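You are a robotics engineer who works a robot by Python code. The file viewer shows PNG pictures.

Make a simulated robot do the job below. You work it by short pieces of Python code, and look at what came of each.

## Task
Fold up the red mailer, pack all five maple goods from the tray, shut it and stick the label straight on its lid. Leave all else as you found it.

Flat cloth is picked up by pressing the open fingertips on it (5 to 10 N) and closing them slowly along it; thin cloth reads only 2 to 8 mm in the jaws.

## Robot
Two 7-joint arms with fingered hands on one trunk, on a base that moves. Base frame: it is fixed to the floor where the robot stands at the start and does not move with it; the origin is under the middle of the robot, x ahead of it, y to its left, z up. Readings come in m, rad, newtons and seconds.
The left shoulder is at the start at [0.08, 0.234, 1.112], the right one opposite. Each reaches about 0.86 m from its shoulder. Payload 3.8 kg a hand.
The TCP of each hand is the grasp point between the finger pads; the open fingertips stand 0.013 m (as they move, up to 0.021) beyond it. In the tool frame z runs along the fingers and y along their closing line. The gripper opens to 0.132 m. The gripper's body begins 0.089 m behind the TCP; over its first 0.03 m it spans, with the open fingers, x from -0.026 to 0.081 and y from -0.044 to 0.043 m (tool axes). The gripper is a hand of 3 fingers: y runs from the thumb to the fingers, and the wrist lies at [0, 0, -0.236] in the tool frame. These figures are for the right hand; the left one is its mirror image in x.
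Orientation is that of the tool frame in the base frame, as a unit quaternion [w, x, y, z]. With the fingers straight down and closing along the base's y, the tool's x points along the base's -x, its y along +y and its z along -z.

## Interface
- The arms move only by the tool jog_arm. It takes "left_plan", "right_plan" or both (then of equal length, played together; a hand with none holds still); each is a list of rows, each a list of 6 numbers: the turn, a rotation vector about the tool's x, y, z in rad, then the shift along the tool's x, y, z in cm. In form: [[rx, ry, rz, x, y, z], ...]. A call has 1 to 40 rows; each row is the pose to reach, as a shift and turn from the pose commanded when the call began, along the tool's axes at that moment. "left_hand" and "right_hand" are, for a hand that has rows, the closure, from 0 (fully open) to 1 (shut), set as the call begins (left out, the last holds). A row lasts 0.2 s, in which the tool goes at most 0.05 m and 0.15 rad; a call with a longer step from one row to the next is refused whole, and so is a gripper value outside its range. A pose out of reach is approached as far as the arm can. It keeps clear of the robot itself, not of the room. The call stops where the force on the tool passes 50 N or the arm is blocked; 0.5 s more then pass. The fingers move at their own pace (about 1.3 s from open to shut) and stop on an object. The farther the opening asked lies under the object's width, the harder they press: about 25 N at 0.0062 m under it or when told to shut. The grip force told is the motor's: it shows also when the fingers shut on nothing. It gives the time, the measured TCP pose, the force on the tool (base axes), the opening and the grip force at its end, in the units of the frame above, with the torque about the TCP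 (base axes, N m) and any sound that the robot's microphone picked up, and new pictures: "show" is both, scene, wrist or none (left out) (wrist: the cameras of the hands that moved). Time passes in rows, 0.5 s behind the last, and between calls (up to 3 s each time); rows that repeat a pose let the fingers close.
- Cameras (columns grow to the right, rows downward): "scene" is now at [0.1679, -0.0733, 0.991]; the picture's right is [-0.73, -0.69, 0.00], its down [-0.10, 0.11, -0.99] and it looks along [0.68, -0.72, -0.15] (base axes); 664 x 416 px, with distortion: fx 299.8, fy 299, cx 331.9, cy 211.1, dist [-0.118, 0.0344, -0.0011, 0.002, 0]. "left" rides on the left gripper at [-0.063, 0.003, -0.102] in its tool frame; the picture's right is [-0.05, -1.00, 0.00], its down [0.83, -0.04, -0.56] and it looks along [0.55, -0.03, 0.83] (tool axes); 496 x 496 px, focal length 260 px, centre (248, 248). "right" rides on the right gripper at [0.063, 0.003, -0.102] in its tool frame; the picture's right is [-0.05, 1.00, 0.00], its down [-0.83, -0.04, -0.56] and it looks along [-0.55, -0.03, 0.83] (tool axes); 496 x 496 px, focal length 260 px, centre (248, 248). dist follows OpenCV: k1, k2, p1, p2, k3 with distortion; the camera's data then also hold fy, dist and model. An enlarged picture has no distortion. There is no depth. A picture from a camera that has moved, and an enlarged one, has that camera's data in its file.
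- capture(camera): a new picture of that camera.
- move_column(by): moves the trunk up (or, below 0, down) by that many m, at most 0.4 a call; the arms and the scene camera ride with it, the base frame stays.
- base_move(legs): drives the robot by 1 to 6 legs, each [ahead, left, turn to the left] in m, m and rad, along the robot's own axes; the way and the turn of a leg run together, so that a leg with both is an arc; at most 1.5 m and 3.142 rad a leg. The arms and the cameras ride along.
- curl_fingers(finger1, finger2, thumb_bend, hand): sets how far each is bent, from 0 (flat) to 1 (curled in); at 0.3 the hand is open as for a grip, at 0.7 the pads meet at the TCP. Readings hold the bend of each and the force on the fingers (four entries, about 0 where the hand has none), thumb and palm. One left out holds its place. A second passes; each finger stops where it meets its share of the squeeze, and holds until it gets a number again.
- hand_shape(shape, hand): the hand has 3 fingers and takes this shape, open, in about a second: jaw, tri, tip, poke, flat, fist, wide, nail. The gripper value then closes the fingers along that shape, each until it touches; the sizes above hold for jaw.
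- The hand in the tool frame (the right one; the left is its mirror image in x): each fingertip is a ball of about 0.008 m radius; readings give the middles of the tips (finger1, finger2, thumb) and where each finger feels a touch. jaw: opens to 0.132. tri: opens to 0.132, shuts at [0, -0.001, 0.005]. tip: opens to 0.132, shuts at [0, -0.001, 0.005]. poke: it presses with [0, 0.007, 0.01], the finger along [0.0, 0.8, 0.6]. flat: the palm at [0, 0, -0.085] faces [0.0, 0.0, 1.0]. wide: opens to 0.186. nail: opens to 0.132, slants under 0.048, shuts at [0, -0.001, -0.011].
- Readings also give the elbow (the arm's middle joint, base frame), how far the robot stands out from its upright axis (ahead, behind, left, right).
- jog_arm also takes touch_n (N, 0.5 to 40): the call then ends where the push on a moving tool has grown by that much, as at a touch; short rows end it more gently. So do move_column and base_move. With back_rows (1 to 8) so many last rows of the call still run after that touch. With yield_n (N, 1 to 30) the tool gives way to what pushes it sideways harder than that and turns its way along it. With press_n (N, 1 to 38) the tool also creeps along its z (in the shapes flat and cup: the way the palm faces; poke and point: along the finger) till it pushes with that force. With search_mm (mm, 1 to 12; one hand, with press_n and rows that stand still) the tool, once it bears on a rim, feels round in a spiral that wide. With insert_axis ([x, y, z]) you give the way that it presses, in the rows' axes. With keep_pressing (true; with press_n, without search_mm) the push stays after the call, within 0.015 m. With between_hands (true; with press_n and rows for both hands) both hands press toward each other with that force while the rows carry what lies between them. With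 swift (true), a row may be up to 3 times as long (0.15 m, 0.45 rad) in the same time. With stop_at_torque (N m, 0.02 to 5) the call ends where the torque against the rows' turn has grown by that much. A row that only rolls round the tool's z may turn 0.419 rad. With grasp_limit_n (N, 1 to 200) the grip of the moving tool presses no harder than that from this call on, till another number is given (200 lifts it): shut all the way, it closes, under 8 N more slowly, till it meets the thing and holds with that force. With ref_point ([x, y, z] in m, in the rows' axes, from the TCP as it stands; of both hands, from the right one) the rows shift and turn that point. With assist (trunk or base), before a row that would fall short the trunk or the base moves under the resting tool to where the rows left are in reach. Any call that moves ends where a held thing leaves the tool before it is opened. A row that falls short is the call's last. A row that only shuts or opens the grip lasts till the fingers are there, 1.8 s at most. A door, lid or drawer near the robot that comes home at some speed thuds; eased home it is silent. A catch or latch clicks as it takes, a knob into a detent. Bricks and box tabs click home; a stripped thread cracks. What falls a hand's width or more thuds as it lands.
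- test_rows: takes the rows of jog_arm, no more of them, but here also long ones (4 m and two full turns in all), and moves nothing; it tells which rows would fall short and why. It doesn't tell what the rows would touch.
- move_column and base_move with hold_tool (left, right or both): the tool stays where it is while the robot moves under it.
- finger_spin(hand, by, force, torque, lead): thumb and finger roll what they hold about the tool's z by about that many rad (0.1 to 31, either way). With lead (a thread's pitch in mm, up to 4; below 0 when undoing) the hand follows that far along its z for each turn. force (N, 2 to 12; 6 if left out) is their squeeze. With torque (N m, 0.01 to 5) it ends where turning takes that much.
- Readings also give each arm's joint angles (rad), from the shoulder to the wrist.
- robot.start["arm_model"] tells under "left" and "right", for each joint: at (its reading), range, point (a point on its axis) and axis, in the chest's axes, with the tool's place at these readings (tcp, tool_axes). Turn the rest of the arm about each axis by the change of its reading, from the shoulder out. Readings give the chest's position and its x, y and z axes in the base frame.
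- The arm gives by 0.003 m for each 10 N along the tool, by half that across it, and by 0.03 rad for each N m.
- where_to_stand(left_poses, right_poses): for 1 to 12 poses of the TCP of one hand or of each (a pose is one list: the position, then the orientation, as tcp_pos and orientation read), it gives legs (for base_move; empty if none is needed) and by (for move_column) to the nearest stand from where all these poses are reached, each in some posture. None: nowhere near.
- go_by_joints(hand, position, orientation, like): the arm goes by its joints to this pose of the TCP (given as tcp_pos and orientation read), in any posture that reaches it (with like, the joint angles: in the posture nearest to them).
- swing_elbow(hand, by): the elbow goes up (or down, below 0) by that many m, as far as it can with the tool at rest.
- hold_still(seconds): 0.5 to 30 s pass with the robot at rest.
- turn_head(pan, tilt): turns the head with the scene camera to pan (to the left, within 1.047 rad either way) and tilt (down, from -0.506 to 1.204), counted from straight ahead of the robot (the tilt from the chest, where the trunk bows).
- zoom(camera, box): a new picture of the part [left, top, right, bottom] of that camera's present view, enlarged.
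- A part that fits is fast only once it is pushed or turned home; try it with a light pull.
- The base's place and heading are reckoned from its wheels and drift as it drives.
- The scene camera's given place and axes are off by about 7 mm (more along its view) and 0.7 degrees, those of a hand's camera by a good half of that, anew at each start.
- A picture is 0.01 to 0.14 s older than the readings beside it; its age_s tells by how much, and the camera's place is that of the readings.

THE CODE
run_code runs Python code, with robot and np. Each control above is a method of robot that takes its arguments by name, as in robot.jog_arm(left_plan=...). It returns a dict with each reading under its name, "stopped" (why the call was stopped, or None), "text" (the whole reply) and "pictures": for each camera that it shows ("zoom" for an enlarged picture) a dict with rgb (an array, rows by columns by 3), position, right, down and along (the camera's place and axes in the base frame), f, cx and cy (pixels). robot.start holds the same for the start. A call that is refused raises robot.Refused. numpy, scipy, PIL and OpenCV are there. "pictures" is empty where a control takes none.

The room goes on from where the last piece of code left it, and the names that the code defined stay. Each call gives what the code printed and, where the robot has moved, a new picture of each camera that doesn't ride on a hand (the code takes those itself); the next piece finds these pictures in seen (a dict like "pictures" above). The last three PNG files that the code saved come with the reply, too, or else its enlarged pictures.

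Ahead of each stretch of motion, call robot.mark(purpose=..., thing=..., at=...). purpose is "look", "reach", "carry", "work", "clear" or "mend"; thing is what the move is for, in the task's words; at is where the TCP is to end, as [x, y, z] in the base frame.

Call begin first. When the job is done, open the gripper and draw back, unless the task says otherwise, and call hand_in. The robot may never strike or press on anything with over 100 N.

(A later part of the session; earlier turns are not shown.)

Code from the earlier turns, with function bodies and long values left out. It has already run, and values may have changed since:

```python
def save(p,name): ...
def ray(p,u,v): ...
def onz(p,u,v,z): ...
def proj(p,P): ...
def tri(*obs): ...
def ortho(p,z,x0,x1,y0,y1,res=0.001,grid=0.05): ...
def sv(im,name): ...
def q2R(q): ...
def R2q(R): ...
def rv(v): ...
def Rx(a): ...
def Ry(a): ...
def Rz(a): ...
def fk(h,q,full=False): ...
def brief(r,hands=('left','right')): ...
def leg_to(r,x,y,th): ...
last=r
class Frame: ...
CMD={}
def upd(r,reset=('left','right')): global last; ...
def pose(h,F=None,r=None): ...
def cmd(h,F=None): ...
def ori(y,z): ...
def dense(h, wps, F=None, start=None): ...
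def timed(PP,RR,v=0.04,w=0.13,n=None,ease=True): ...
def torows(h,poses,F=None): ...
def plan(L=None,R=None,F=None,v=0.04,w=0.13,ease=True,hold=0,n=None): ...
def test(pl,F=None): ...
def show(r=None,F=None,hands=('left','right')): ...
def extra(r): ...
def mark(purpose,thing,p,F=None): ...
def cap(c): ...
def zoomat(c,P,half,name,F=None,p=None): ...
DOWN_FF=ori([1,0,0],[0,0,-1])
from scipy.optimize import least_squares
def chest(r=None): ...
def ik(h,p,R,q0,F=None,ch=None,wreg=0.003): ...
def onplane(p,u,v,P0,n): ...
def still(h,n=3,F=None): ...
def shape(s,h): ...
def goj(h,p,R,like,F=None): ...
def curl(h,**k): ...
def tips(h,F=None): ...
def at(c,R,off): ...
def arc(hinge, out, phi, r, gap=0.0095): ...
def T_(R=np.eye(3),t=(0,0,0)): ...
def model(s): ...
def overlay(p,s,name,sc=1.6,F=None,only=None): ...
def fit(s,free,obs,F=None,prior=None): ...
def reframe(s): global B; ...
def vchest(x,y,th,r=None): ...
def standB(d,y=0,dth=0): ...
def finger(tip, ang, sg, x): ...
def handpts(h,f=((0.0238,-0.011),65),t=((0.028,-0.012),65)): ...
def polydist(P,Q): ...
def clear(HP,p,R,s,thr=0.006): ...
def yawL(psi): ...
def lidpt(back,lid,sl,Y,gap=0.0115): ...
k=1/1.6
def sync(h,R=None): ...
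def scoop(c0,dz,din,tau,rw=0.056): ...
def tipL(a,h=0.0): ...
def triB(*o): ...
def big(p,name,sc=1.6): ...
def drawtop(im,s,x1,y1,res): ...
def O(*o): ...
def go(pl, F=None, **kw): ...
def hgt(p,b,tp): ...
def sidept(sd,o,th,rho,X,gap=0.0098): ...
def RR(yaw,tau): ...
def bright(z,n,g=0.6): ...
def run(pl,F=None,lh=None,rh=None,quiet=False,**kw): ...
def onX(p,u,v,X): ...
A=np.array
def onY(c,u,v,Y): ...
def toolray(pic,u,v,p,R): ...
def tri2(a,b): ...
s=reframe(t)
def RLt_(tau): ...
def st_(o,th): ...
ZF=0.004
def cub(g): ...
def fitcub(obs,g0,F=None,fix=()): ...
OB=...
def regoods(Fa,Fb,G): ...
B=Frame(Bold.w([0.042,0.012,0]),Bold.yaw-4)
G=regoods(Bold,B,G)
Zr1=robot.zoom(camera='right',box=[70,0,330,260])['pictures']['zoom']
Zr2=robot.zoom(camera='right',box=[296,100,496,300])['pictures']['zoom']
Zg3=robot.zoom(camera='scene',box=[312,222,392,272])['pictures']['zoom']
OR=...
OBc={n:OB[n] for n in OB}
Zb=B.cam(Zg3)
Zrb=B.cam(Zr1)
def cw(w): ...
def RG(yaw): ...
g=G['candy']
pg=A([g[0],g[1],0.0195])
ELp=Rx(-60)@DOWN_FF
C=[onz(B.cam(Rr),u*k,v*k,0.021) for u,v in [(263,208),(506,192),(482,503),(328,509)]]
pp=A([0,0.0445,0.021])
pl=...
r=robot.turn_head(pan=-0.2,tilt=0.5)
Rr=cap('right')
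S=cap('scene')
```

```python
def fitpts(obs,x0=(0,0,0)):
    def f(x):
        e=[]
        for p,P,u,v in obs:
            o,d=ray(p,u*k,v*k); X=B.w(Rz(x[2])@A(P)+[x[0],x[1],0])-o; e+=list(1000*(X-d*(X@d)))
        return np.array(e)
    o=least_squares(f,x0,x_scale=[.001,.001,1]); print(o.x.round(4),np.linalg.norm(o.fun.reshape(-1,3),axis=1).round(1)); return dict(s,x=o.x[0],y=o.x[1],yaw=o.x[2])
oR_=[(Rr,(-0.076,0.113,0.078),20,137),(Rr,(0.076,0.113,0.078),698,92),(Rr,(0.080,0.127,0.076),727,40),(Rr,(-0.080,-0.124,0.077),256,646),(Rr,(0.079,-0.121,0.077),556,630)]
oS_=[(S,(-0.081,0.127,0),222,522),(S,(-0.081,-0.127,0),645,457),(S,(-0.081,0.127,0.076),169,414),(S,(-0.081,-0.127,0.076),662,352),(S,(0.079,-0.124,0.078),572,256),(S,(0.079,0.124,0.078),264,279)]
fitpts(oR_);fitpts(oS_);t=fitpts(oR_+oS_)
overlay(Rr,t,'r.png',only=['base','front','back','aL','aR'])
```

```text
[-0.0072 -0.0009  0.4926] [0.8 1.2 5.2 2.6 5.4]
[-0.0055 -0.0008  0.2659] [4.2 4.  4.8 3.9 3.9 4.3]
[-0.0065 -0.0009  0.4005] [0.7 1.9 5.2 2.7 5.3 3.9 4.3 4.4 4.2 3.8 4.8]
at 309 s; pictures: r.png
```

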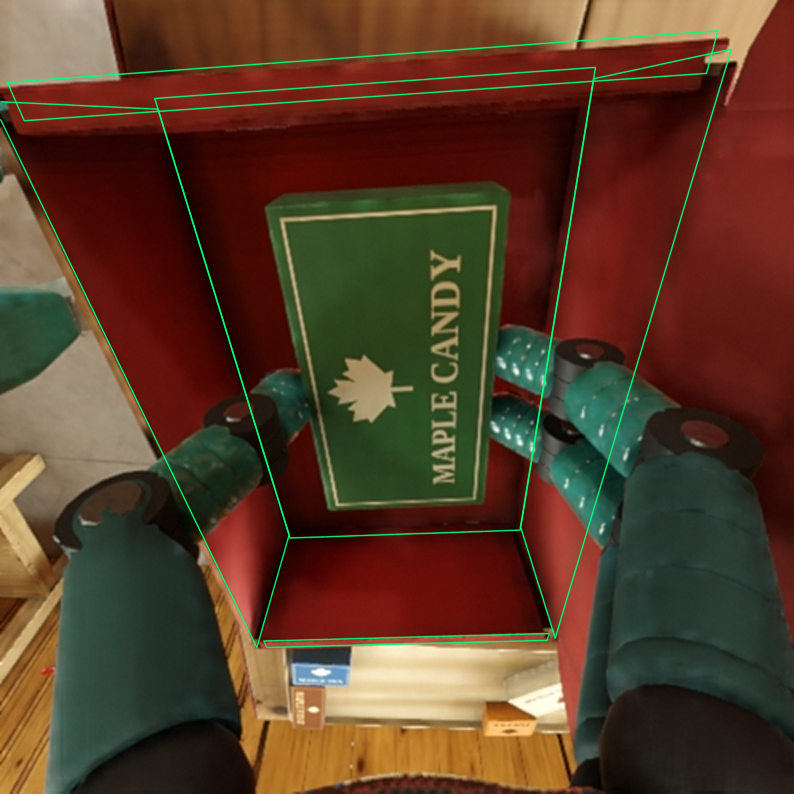

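```python
Bold=B; s=reframe(t); G=regoods(Bold,B,G)
HPg=handpts('right',((0.041,0.005),40),((0.041,0.004),40))
def chk(pl,h='right',HP=None,thr=0.008):
    for p,R in pl[h]:
        c=clear(HP or HPg,p,R,s,thr); c=' '.join(x for x in c.split() if 'table' not in x and 'base' not in x)
        if c: print('   near',p.round(3),c)
def place(x,y,z,w,yaw=0):
    r=go(plan(R=[(A([x,y,z+0.03]),RG(yaw)),(A([x,y,z+0.004]),RG(yaw))],v=0.025))
    r=go(plan(R=[(A([x,y,z-0.004]),RG(yaw))],v=0.003,ease=False),touch_n=3)
    return r
r=place(-0.001,0.0455,0.0205,0.064)
Rr=cap('right');big(Rr,'r0.png')
p,R=cmd('right'); g=G['sugar']; pg=A([g[0],g[1],0.0195])
mark('clear','maple candy',p+[0,0,0.1])
r=go(plan(R=[(p+[0,0,0.001],R)],hold=1),rh=cw(0.066),grasp_limit_n=200)
mark('reach','maple sugar',pg)
pl=plan(R=[(A([-0.001,0.0455,0.06]),RG(0)),(A([-0.008,0.02,0.115]),RG(0)),(A([-0.016,-0.15,0.125]),RG(-5)),(A([0.02,-0.28,0.115]),RG(-22)),(pg+[-0.02,0.002,0.065],RG(g[2]+5)),(pg+[0,0,0.03],RG(g[2]))],v=0.045,w=0.14)
chk(pl);test(pl)
r=go(pl)
Rr=cap('right');big(Rr,'r.png');S=cap('scene');big(S,'s.png')
```

```text
t 309.7 stopped: None sound: None
  right p [-0.0018  0.0456  0.0252] z [-0.  0. -1.] y [ 1. -0. -0.] F [ 0.4 -1.3 -1.1] w 0.0502 gf 10.1 ff [4.6, 4.8, 0.0, 0.0, 9.3, 0.0] j [ 1.68  0.38 -1.53  1.24 -1.48  1.33 -1.97]
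   > right_touch: [[0.0118, 0.0266, 0.0047], [-0.0116, 0.027, 0.0048], [0.0, -0.0279, 0.0039]]
   > right joints allow a turn about the tool's z of: [5.061, -0.873]
t 311.2 stopped: stopped in row 3 (right hand): the force on the tool changed by as much as was asked; the commanded pose now lies on the row's line, as far along as the tool got sound: None
  right p [-0.0008  0.0459  0.018 ] z [-0.  0. -1.] y [ 1. -0. -0.] F [-0.1 -0.4  0.4] w 0.0502 gf 10.6 ff [4.9, 4.9, 0.0, 0.0, 10.0, 0.1] j [ 1.67  0.37 -1.54  1.23 -1.49  1.32 -1.97]
   > right_touch: [[0.011, 0.0268, 0.0058], [-0.0126, 0.0263, 0.0058], [0.0001, -0.0271, 0.0042]]
   > right joints allow a turn about the tool's z of: [5.061, -0.873]
   > stopped in row 3 (right hand): the force on the tool changed by as much as was asked; the commanded pose now lies on the row's line, as far along as the tool got
sync right [-0.0009  0.0001 -0.0001]
t 312.8 stopped: None sound: None
  right p [-0.0006  0.0459  0.0179] z [-0.  0. -1.] y [ 1. -0. -0.] F [-0.6 -0.5 -0.3] w 0.0655 gf 0.1 ff [0.0, 0.0, 0.1, 0.0, 0.1, 0.0] j [ 1.67  0.37 -1.54  1.23 -1.49  1.32 -1.97]
   > right joints allow a turn about the tool's z of: [5.061, -0.873]
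15 rows: every row is in reach
right fingertips at the last pose, as now bent (base frame): [[0.75, -0.954, 0.906], [0.732, -0.97, 0.905], [0.684, -0.902, 0.906]]
t 316.3 stopped: None sound: None
  right p [ 0.1404 -0.3391  0.0497] z [ 0.    0.01 -1.  ] y [ 0.64 -0.77 -0.  ] F [-0.1 -0.2  0.1] w 0.0656 gf 0.0 ff [0.0, 0.0, 0.0, 0.1, 0.0, 0.1] j [ 1.54  0.68 -1.48  0.41 -1.35  1.44 -2.25]
   > right joints allow a turn about the tool's z of: [5.411, -0.698]
at 316 s; pictures: scene, r0.png, r.png, s.png
```

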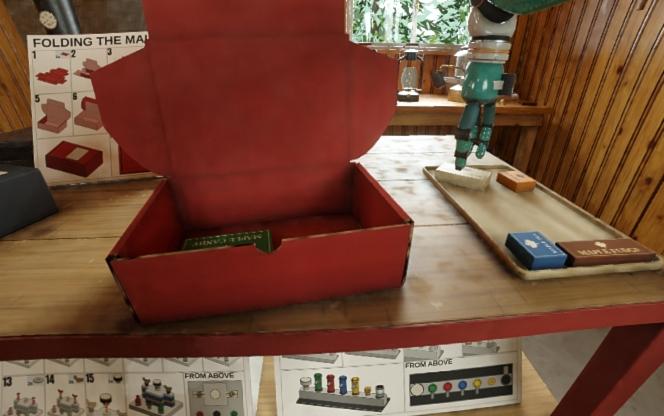

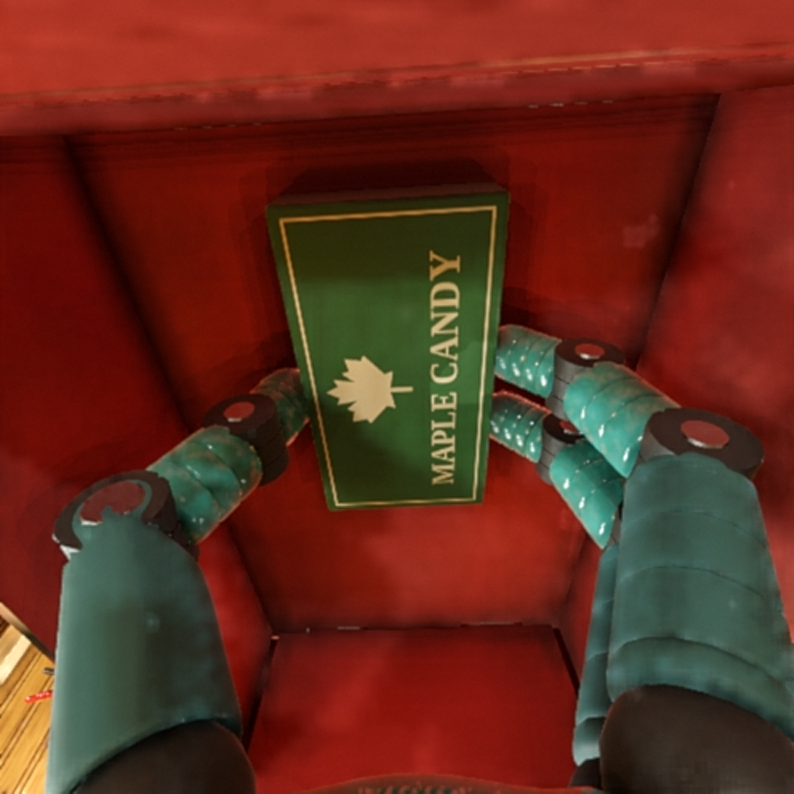

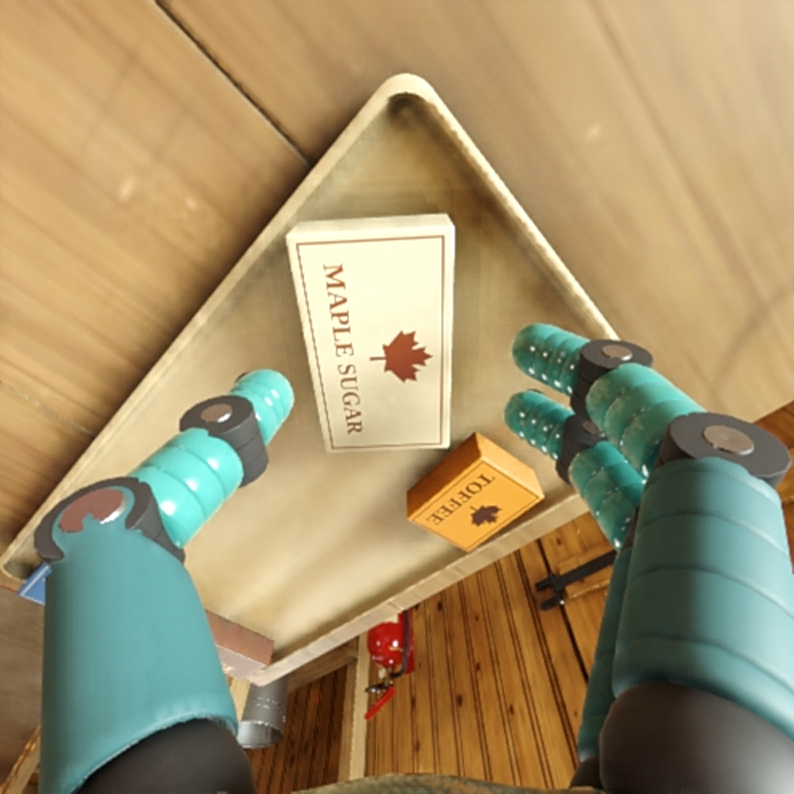

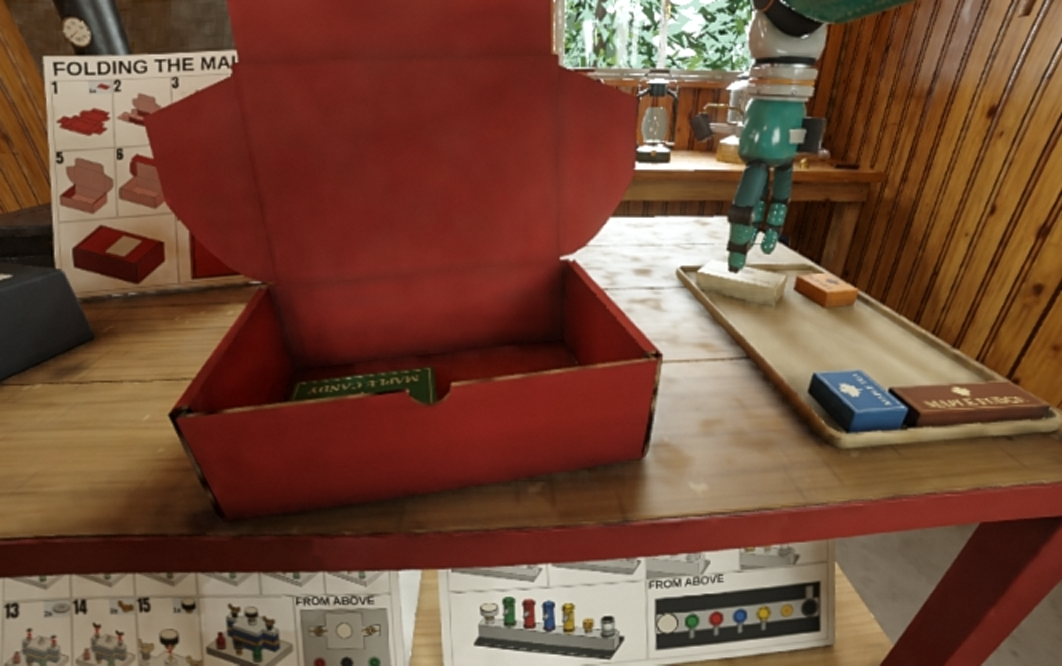

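```python
def topfit(pic,uv,z):
    C=A([onz(B.cam(pic),u*k,v*k,z) for u,v in uv])[:,:2]; c=C.mean(0)
    ex=(C[1]-C[0]+C[2]-C[3])/2; ey=(C[0]-C[3]+C[1]-C[2])/2
    yaw=np.degrees((np.arctan2(ex[1],ex[0])*np.linalg.norm(ex)+np.arctan2(-ey[0],ey[1])*np.linalg.norm(ey))/(np.linalg.norm(ex)+np.linalg.norm(ey)))
    print('centre',c.round(4),'yaw',round(yaw,1),'size',np.linalg.norm(ex).round(4),np.linalg.norm(ey).round(4)); return c,yaw
c,yaw=topfit(Rr,[(286,238),(455,228),(449,449),(327,452)],0.024)
print('toffee'); ct,yt=topfit(Rr,[(407,517),(487,462),(543,498),(468,550)],0.022)
pg=A([c[0],c[1],0.021])
r=go(plan(R=[(pg+[0,0,0.015],RG(yaw)),(pg,RG(yaw))],v=0.015))
r=go(plan(R=[(pg,RG(yaw))],hold=1),rh=1.0,grasp_limit_n=10)
Rr=cap('right');big(Rr,'r0.png')
```

```text
centre [ 0.132  -0.3374] yaw -50.6 size 0.0499 0.0841
toffee
centre [ 0.0939 -0.4176] yaw -3.5 size 0.0476 0.037
t 318.2 stopped: None sound: None
  right p [ 0.1325 -0.3386  0.0214] z [ 0.01  0.   -1.  ] y [ 0.64 -0.77  0.  ] F [-0.6 -0.5  0.2] w 0.0656 gf 0.0 ff [0.0, 0.0, 0.0, 0.1, 0.0, 0.1] j [ 1.49  0.72 -1.49  0.53 -1.36  1.38 -2.19]
   > right joints allow a turn about the tool's z of: [5.236, -0.698]
t 319.7 stopped: None sound: None
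  right p [ 0.1327 -0.3381  0.0209] z [ 0.01  0.   -1.  ] y [ 0.64 -0.77  0.  ] F [-0.2  0.7  0. ] w 0.0462 gf 9.9 ff [4.1, 4.4, 0.0, 0.1, 8.6, 0.0] j [ 1.49  0.72 -1.49  0.53 -1.36  1.38 -2.19]
   > right_touch: [[0.0108, 0.0242, 0.0055], [-0.0122, 0.025, 0.0052], [0.0, -0.0253, 0.0033]]
   > right joints allow a turn about the tool's z of: [5.236, -0.698]
at 320 s; pictures: scene, r0.png
```

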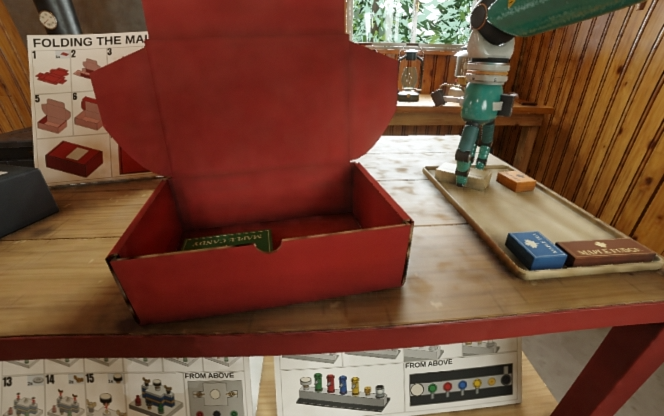

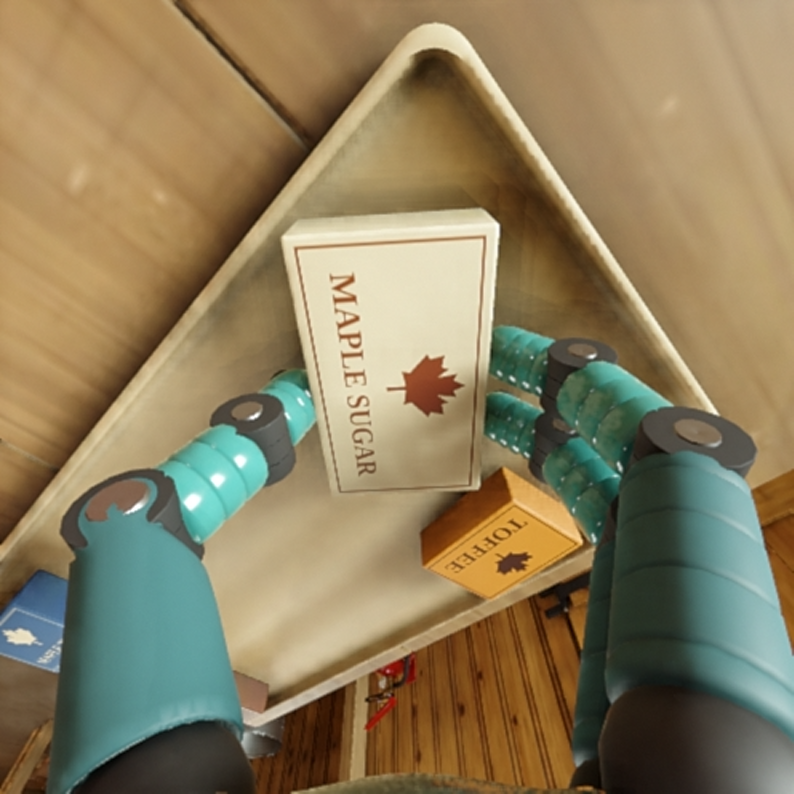

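```python
def inhand(pic,uv,z):
    c,yaw=topfit(pic,uv,z); p,R=pose('right'); hy=np.degrees(np.arctan2(R[1,1],R[0,1]))
    off=Rz(-hy)@A([c[0]-p[0],c[1]-p[1],0]); print('offset',off.round(4),'dyaw',round(yaw-hy,1)); return off
off=inhand(Rr,[(282,238),(499,223),(480,490),(333,494)],0.024)
def putdown(x,y,z,w):
    r=go(plan(R=[(A([x,y,z-0.004]),RG(0))],v=0.003,ease=False),touch_n=3)
    p,R=cmd('right')
    r=go(plan(R=[(p+[0,0,0.0005],R)]),rh=cw(w),grasp_limit_n=200)
x,y=-0.001,-0.052-off[1]
mark('carry','maple sugar',(x,y,0.019))
pl=plan(R=[(pg+[-0.003,0,0.04],RG(yaw)),(A([0.06,-0.31,0.105]),RG(-32)),(A([-0.005,-0.225,0.125]),RG(-10)),(A([-0.01,-0.12,0.122]),RG(-1)),(A([-0.003,y,0.085]),RG(0)),(A([x,y,0.05]),RG(0)),(A([x,y,0.0235]),RG(0))],v=0.042,w=0.14)
chk(pl);test(pl);r=go(pl)
putdown(x,y,0.0195,0.066)
Rr=cap('right');big(Rr,'r0.png')
pt=A([ct[0],ct[1],0.021])
mark('reach','maple toffee',pt)
pl=plan(R=[(A([x,y,0.06]),RG(0)),(A([-0.008,-0.075,0.112]),RG(0)),(A([-0.012,-0.19,0.122]),RG(-1)),(A([0.03,-0.33,0.11]),RG(-2)),(pt+[-0.008,0.008,0.06],RG(-2)),(pt+[0,0,0.03],RG(-2))],v=0.045,w=0.14)
chk(pl);print(test(pl)['text'][:300])
```

```text
centre [ 0.132  -0.3385] yaw -50.1 size 0.0501 0.0847
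offset [-0.0001 -0.0008  0.    ] dyaw 0.2
14 rows: every row is in reach
right fingertips at the last pose, as now bent (base frame): [[0.582, -0.642, 0.879], [0.584, -0.666, 0.879], [0.52, -0.659, 0.88]]
t 323.0 stopped: None sound: None
  right p [ 0.0001 -0.0509  0.0214] z [ 0.    0.01 -1.  ] y [1. 0. 0.] F [-0.3  0.4 -1. ] w 0.0462 gf 10.2 ff [4.1, 4.4, 0.0, 0.0, 8.6, 0.0] j [ 1.61  0.65 -1.52  1.47 -1.53  1.31 -2.02]
   > right_touch: [[0.0116, 0.0252, 0.0051], [-0.0122, 0.0255, 0.0054], [-0.0004, -0.0256, 0.0035]]
   > right joints allow a turn about the tool's z of: [5.061, -0.873]
t 324.2 stopped: stopped in row 3 (right hand): the force on the tool changed by as much as was asked; the commanded pose now lies on the row's line, as far along as the tool got sound: None
  right p [-0.0001 -0.0509  0.0183] z [ 0.    0.01 -1.  ] y [1. 0. 0.] F [ 1.4 -0.   0.2] w 0.0462 gf 9.8 ff [5.0, 5.1, 0.1, 0.1, 9.7, 0.0] j [ 1.61  0.64 -1.54  1.47 -1.52  1.29 -2.02]
   > right_touch: [[0.0128, 0.0247, 0.0048], [-0.0114, 0.0247, 0.0048], [-0.0004, -0.0247, 0.0039]]
   > right joints allow a turn about the tool's z of: [5.061, -0.873]
   > stopped in row 3 (right hand): the force on the tool changed by as much as was asked; the commanded pose now lies on the row's line, as far along as the tool got
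sync right [-0.0004 -0.0005  0.001 ]
t 325.7 stopped: None sound: None
  right p [-0.0019 -0.0518  0.0191] z [ 0.    0.01 -1.  ] y [1. 0. 0.] F [-0.1 -0.1  0.6] w 0.0649 gf 0.1 ff [0.0, 0.0, 0.0, 0.1, 0.0, 0.1] j [ 1.61  0.65 -1.54  1.48 -1.52  1.29 -2.02]
   > right joints allow a turn about the tool's z of: [5.061, -0.873]
13 rows: every row is in reach
right fingertips at the last pose, as now bent (base frame): [[0.712, -1.001, 0.91], [0.714, -1.025, 0.911], [0.631, -1.017, 0.911]]
every row is in reach
right fingertips at the last pose, as now bent (base frame): [[0.712, -1.001, 0.91], [0.714, -1.025, 0.911], [0.631, -1.017, 0.911]]
at 326 s; pictures: scene, r0.png
```

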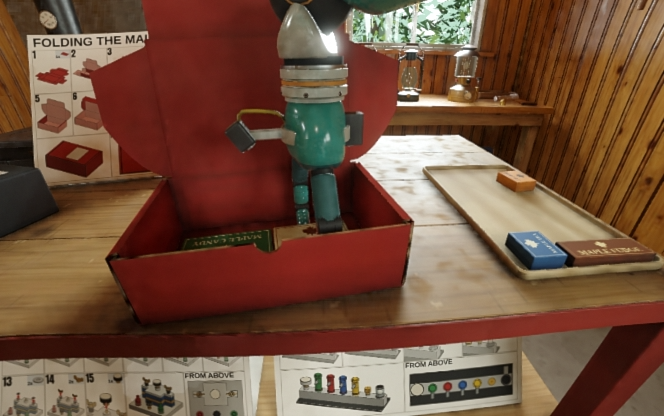

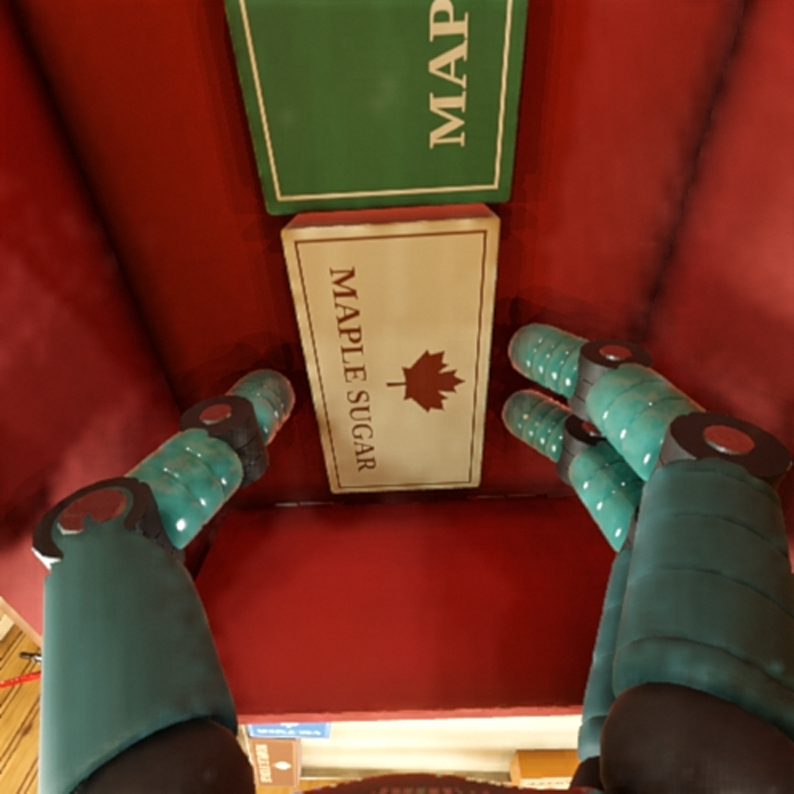

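```python
r=go(pl)
Rr=cap('right');big(Rr,'r.png')
```

```text
t 328.9 stopped: None sound: None
  right p [ 0.0912 -0.419   0.055 ] z [ 0. -0. -1.] y [ 1.   -0.03  0.  ] F [-1.  -0.4  0.5] w 0.0652 gf 0.1 ff [0.0, 0.0, 0.0, 0.0, 0.0, 0.0] j [ 1.39  1.01 -1.24  0.83 -1.53  1.47 -3.02]
   > right joints allow a turn about the tool's z of: [5.934, 0.0]
at 329 s; pictures: scene, r.png
```

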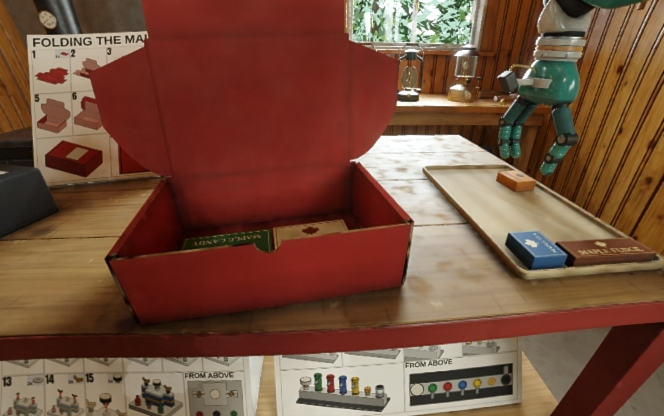

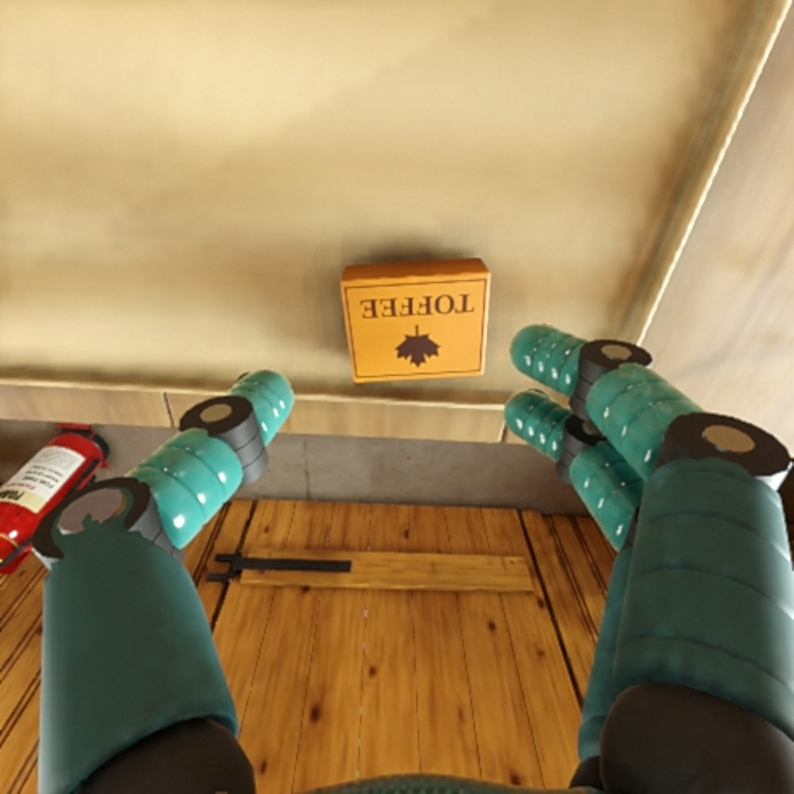

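```python
c,yaw=topfit(Rr,[(341,282),(491,272),(484,376),(353,383)],0.022)
yw=min(yaw,-3); pt=A([c[0],c[1],0.0205])
pl=plan(R=[(pt+[0,0,0.015],RG(yw)),(pt,RG(yw))],v=0.015,hold=1); test(pl); r=go(pl)
r=go(plan(R=[(pt,RG(yw))],hold=1),rh=1.0,grasp_limit_n=10)
Rr=cap('right');big(Rr,'r0.png')
```

```text
centre [ 0.0968 -0.4197] yaw -1.7 size 0.0504 0.0401
5 rows: right hand would fall short: row 2, 3, 4, 5 (row 2: joint 7 at its end (1 is at the shoulder); short by 0.007 m and 0.0 rad; another posture of the arm reaches the last pose; with assist the robot looks for a place from which the rows are in reach)
right fingertips at the last pose, as now bent (base frame): [[0.715, -1.004, 0.88], [0.717, -1.028, 0.88], [0.634, -1.018, 0.881]]
t 329.7 stopped: None sound: None
  right p [ 0.0907 -0.4199  0.0488] z [ 0. -0. -1.] y [ 1.   -0.04  0.  ] F [-0.2  0.   0.4] w 0.0652 gf 0.1 ff [0.1, 0.1, 0.1, 0.0, 0.0, 0.1] j [ 1.38  1.   -1.25  0.82 -1.53  1.46 -3.01]
   > right hand out of reach, approached as far as the arm can: row 2 (row 2: joint 7 at its end (1 is at the shoulder); short by 0.01 m and 0.0 rad)
   > right joints allow a turn about the tool's z of: [5.934, 0.0]
t 333.0 stopped: None sound: None
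  right p [ 0.0921 -0.4203  0.05  ] z [ 0. -0. -1.] y [ 1.   -0.04  0.  ] F [-0.2 -0.3  0.1] w 0.0 gf 9.6 ff [0.0, 0.0, 0.0, 0.0, 0.0, 0.0] j [ 1.38  1.   -1.25  0.82 -1.53  1.46 -3.01]
   > right joints allow a turn about the tool's z of: [5.934, 0.0]
at 333 s; pictures: scene, r0.png
```

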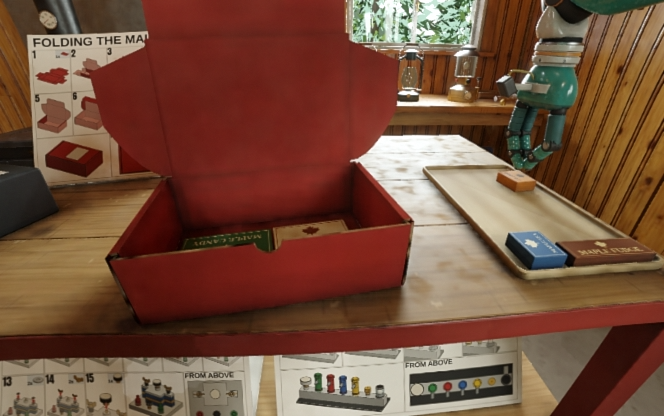

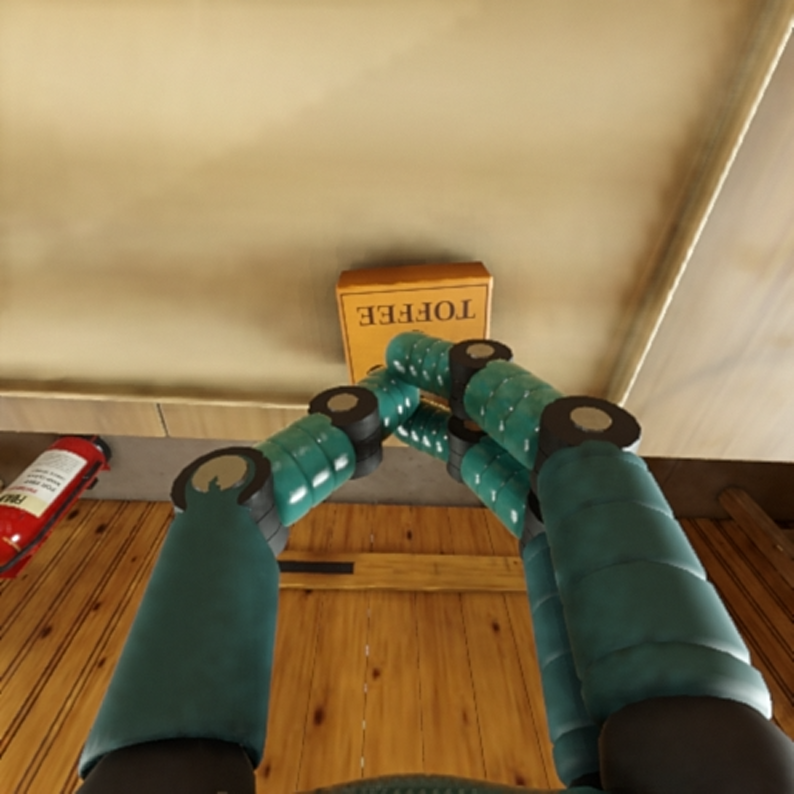

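```python
def ok(pl):
    r=test(pl)
    if 'every row is in reach' not in r['text']: raise RuntimeError('reach')
    return pl
p,R=pose('right'); CMD['right']=(B.w(p),B.R@R); sync('right'); print(cmd('right')[0])
yw=-10.5
mark('mend','maple toffee',pt)
pl=plan(R=[(pt+[-0.002,0,0.027],RG(yw)),(pt+[0,0,0.015],RG(yw)),(pt,RG(yw))],v=0.012,w=0.05,hold=1); ok(pl); r=go(pl,rh=cw(0.07),grasp_limit_n=200)
Rr=cap('right');big(Rr,'r0.png')
```

```text
sync right [-0.0004  0.0004 -0.0022]
[ 0.0917 -0.4199  0.0478]
8 rows: every row is in reach
right fingertips at the last pose, as now bent (base frame): [[0.683, -1.005, 0.877], [0.679, -1.029, 0.877], [0.674, -1.016, 0.879]]
t 337.5 stopped: None sound: None
  right p [ 0.097  -0.4192  0.0224] z [ 0. -0. -1.] y [ 0.98 -0.18  0.  ] F [ 0.2  0.2 -0.2] w 0.07 gf 0.1 ff [0.0, 0.0, 0.0, 0.0, 0.1, 0.1] j [ 1.36  0.94 -1.25  0.73 -1.54  1.42 -2.92]
   > right joints allow a turn about the tool's z of: [5.934, 0.0]
at 338 s; pictures: scene, r0.png
```

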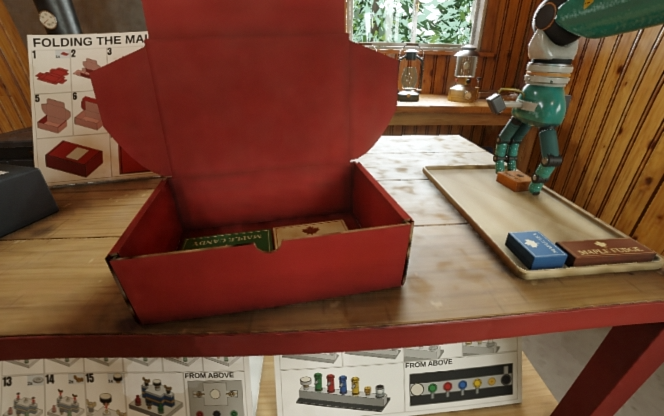

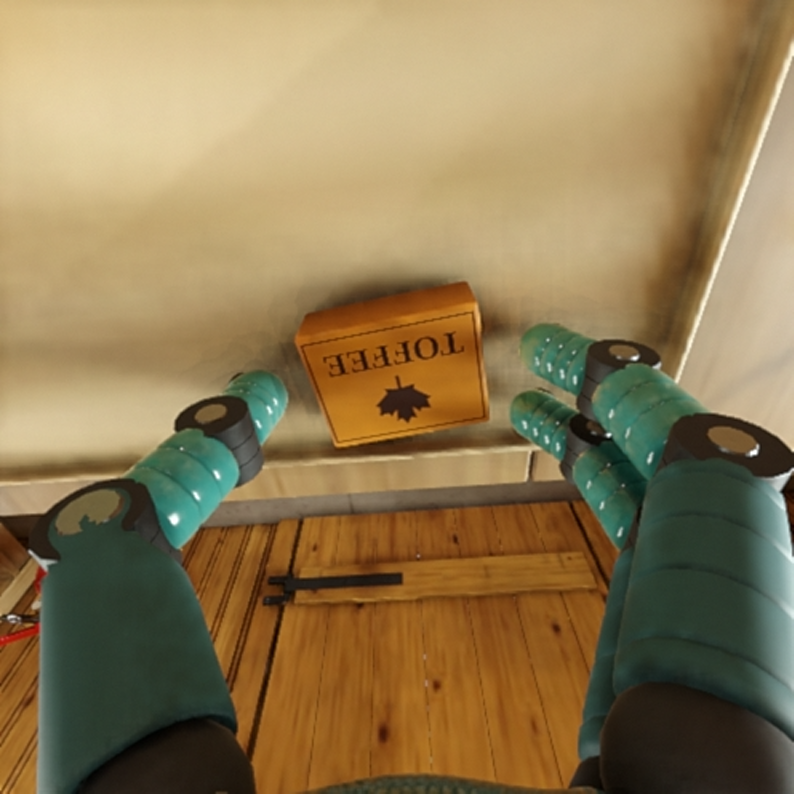

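```python
r=go(plan(R=[(pt,RG(yw))],hold=1),rh=1.0,grasp_limit_n=10)
assert 0.04<last['right_grip_width']<0.055
Rr=cap('right');big(Rr,'r0.png')
x,y=-0.001,-0.072
mark('carry','maple toffee',(x,y,0.04))
pl=plan(R=[(pt+[-0.004,0.002,0.04],RG(-12)),(A([0.04,-0.34,0.105]),RG(-12)),(A([-0.008,-0.225,0.125]),RG(-7)),(A([-0.01,-0.13,0.123]),RG(-1)),(A([-0.003,y,0.09]),RG(0)),(A([x,y,0.065]),RG(0)),(A([x,y,0.045]),RG(0))],v=0.042,w=0.14)
chk(pl);ok(pl);r=go(pl)
Rr=cap('right');big(Rr,'r.png')
```

```text
t 339.4 stopped: None sound: None
  right p [ 0.0969 -0.4192  0.0226] z [ 0. -0. -1.] y [ 0.98 -0.18  0.  ] F [0.3 0.2 0. ] w 0.0457 gf 9.7 ff [4.4, 5.1, 0.0, 0.1, 9.4, 0.0] j [ 1.36  0.94 -1.25  0.73 -1.54  1.42 -2.92]
   > right_touch: [[0.011, 0.0232, 0.0048], [-0.0113, 0.0278, 0.005], [-0.0002, -0.0256, 0.0036]]
   > right joints allow a turn about the tool's z of: [5.934, 0.0]
13 rows: every row is in reach
right fingertips at the last pose, as now bent (base frame): [[0.584, -0.662, 0.9], [0.589, -0.686, 0.9], [0.523, -0.679, 0.901]]
t 342.5 stopped: None sound: None
  right p [-0.0006 -0.0718  0.0448] z [ 0. -0. -1.] y [ 1.   -0.01  0.  ] F [ 0.8 -0.5  0. ] w 0.0453 gf 10.4 ff [4.0, 5.3, 0.0, 0.0, 9.2, 0.0] j [ 1.5   0.7  -1.31  1.52 -1.63  1.48 -2.02]
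   > right_touch: [[0.0111, 0.0237, 0.0048], [-0.0108, 0.0274, 0.0048], [0.0014, -0.0263, 0.0033]]
   > right joints allow a turn about the tool's z of: [5.061, -0.873]
at 342 s; pictures: scene, r0.png, r.png
```

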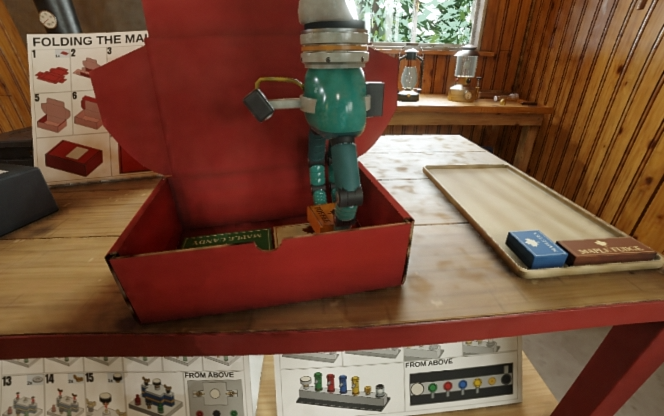

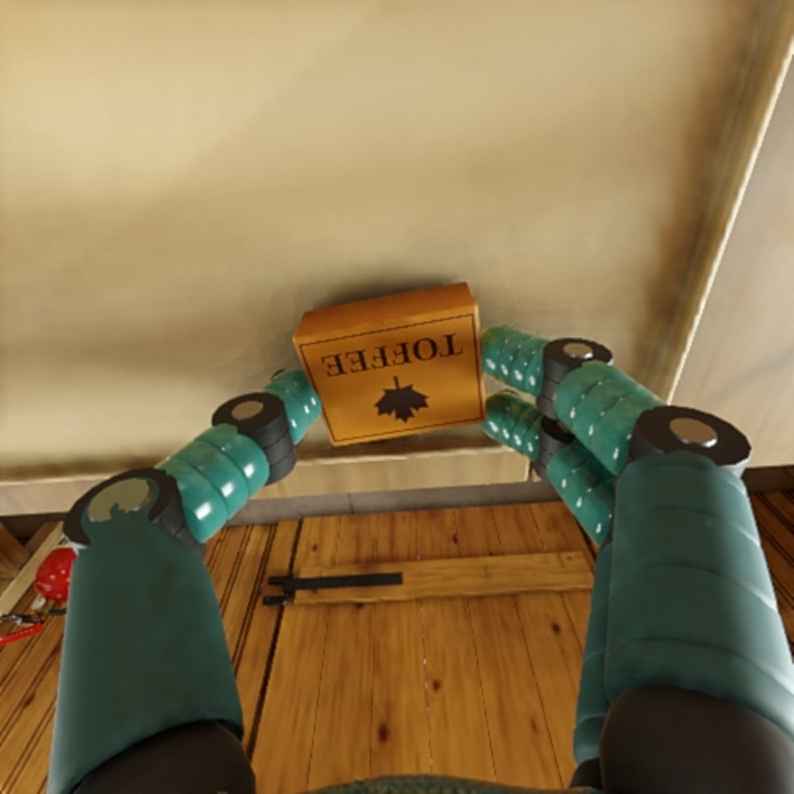

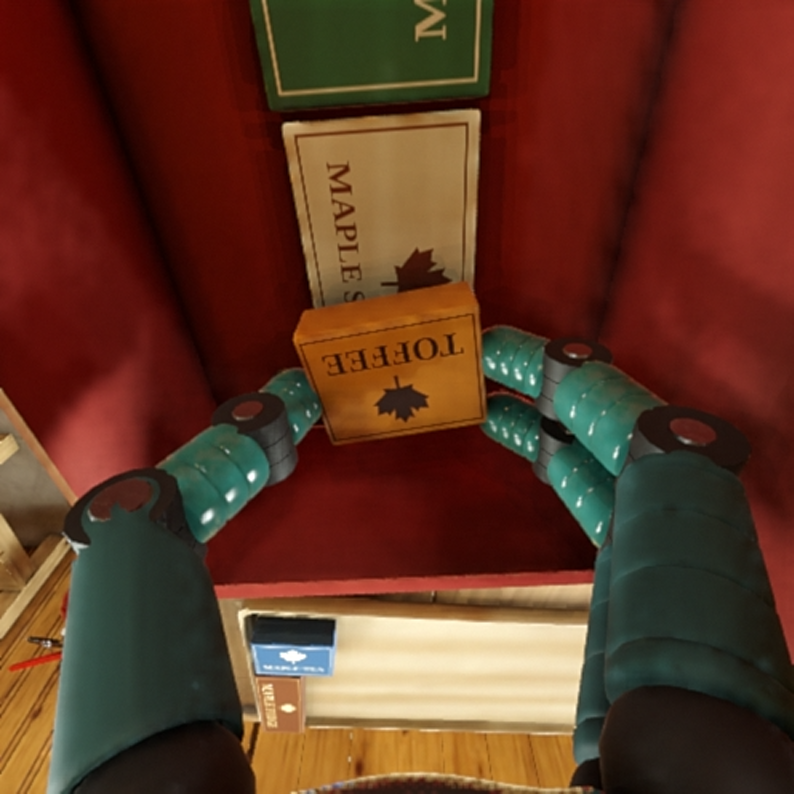

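```python
r=go(plan(R=[(A([x,y,0.0425]),RG(-8.5))],v=0.003,w=0.08,ease=False))
r=go(plan(R=[(A([x,y,0.034]),RG(-8.5))],v=0.003,ease=False),touch_n=3)
p,R=cmd('right')
r=go(plan(R=[(p+[0,0,0.0005],R)]),rh=cw(0.064),grasp_limit_n=200)
g=G['tea']; print(g)
ph=A([g[0]+0.004,g[1],0.06])
mark('reach','maple tea',ph)
pl=plan(R=[(A([x,y,0.075]),RG(-8)),(A([-0.012,-0.10,0.115]),RG(-8)),(A([-0.04,-0.19,0.12]),RG(-9)),(ph+[0.006,0.015,0.03],RG(g[2])),(ph,RG(g[2]))],v=0.045,w=0.14)
chk(pl);ok(pl);r=go(pl)
Rr=cap('right');big(Rr,'r.png')
Zg3=zoomat('scene',A([g[0]-0.02,g[1]-0.02,0.015]),50,'z3.png');bright(Zg3,'z3.png',0.7)
```

```text
t 343.4 stopped: None sound: None
  right p [ 0.0001 -0.072   0.0422] z [-0. -0. -1.] y [ 0.99 -0.15  0.  ] F [ 0.5 -0.  -0.3] w 0.0453 gf 10.3 ff [4.0, 5.4, 0.0, 0.1, 9.1, 0.0] j [ 1.5   0.7  -1.31  1.52 -1.64  1.48 -1.88]
   > right_touch: [[0.0109, 0.024, 0.0056], [-0.0111, 0.0266, 0.0052], [0.0012, -0.0251, 0.0047]]
   > right joints allow a turn about the tool's z of: [4.887, -1.047]
t 344.5 stopped: stopped in row 3 (right hand): the force on the tool changed by as much as was asked; the commanded pose now lies on the row's line, as far along as the tool got sound: None
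  right p [-0.0005 -0.0708  0.041 ] z [-0. -0. -1.] y [ 0.99 -0.15  0.  ] F [-0.6 -0.7  1.3] w 0.0453 gf 10.1 ff [4.3, 5.9, 0.0, 0.1, 9.7, 0.0] j [ 1.5   0.69 -1.31  1.52 -1.64  1.47 -1.88]
   > right_touch: [[0.0109, 0.0241, 0.0049], [-0.0111, 0.0271, 0.0054], [0.0012, -0.0256, 0.0047]]
   > right joints allow a turn about the tool's z of: [4.887, -1.047]
   > stopped in row 3 (right hand): the force on the tool changed by as much as was asked; the commanded pose now lies on the row's line, as far along as the tool got
sync right [ 0.0015 -0.0008 -0.0017]
t 345.8 stopped: None sound: None
  right p [-0.0004 -0.0722  0.0385] z [-0. -0. -1.] y [ 0.99 -0.15  0.  ] F [-0.2 -0.4  1. ] w 0.0633 gf 0.0 ff [0.1, 0.0, 0.0, 0.0, 0.0, 0.1] j [ 1.5   0.69 -1.31  1.52 -1.64  1.47 -1.88]
   > right joints allow a turn about the tool's z of: [4.887, -1.047]
[-0.0782 -0.2871 -9.3005  0.049   0.04    0.017 ]
8 rows: every row is in reach
right fingertips at the last pose, as now bent (base frame): [[0.537, -0.889, 0.916], [0.535, -0.912, 0.916], [0.455, -0.893, 0.917]]
t 347.8 stopped: None sound: None
  right p [-0.074  -0.2881  0.0599] z [ 0. -0. -1.] y [ 0.99 -0.16  0.  ] F [-0.1 -0.4 -0.7] w 0.0635 gf 0.1 ff [0.1, 0.0, 0.0, 0.0, 0.0, 0.0] j [ 1.27  1.35 -1.2   1.94 -1.58  1.42 -2.12]
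   > right joints allow a turn about the tool's z of: [5.061, -0.873]
at 348 s; pictures: scene, r.png, z3.png
```

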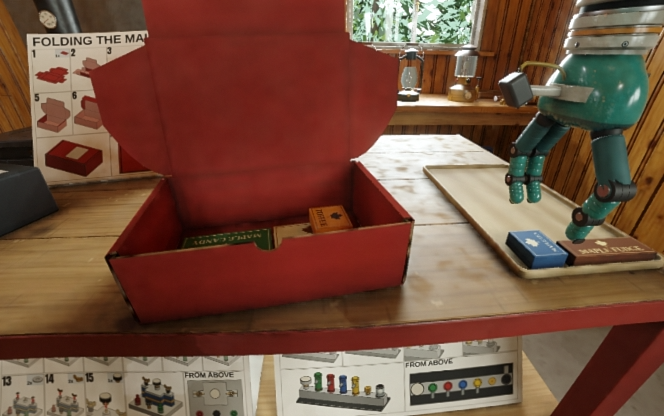

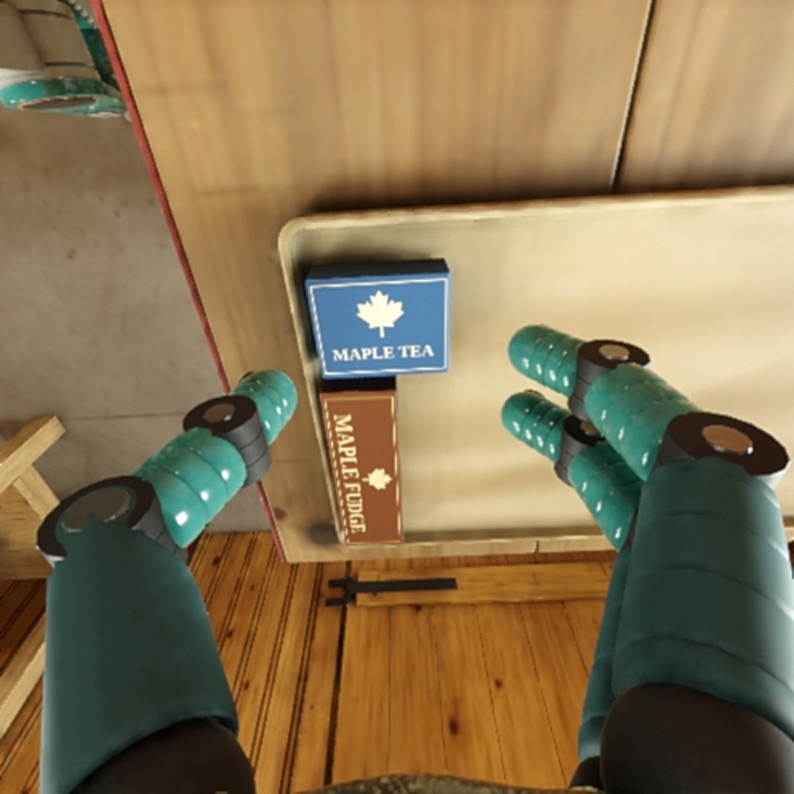

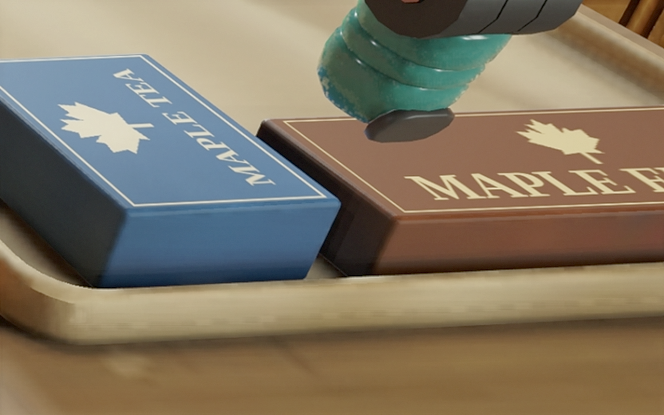

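```python
Rr=cap('right'); big(Rr,'r.png')
S=cap('scene'); big(S,'s.png')
show(); print(tips('right')[0])
c,yaw=topfit(Rr,[(305,281),(450,272),(449,373),(323,379)],0.022)
c,yaw=topfit(Rr,[(320,392),(397,390),(404,543),(346,545)],0.0195)
for u,v in [(279,245),(335,530)]: print(onz(B.cam(Rr),u*k,v*k,0.013))
```

```text
t 347.8 stopped: None sound: None
  left p [-0.0016  0.2898  0.1899] z [-0.   -0.86 -0.51] y [ 1.   -0.01  0.  ] F [0.  0.6 0.1] w 0.0415 gf 0.0 ff [0.0, 0.0, 0.0, 0.1, 0.1, 0.0] j [ 0.96  1.36 -0.75  1.39 -0.61  1.37 -3.  ]
  right p [-0.074  -0.2881  0.0599] z [ 0. -0. -1.] y [ 0.99 -0.16  0.  ] F [-0.1 -0.4 -0.7] w 0.0635 gf 0.1 ff [0.1, 0.0, 0.0, 0.0, 0.0, 0.0] j [ 1.27  1.35 -1.2   1.94 -1.58  1.42 -2.12]
[[-0.033  -0.2823  0.055 ]
 [-0.0367 -0.3051  0.055 ]
 [-0.1151 -0.2802  0.056 ]]
centre [-0.0802 -0.2882] yaw -8.9 size 0.0498 0.0397
centre [-0.1049 -0.3629] yaw -10.0 size 0.0317 0.0996
[-0.1089 -0.2533  0.013 ]
[-0.1346 -0.4038  0.013 ]
at 348 s; pictures: scene, r.png, s.png
```

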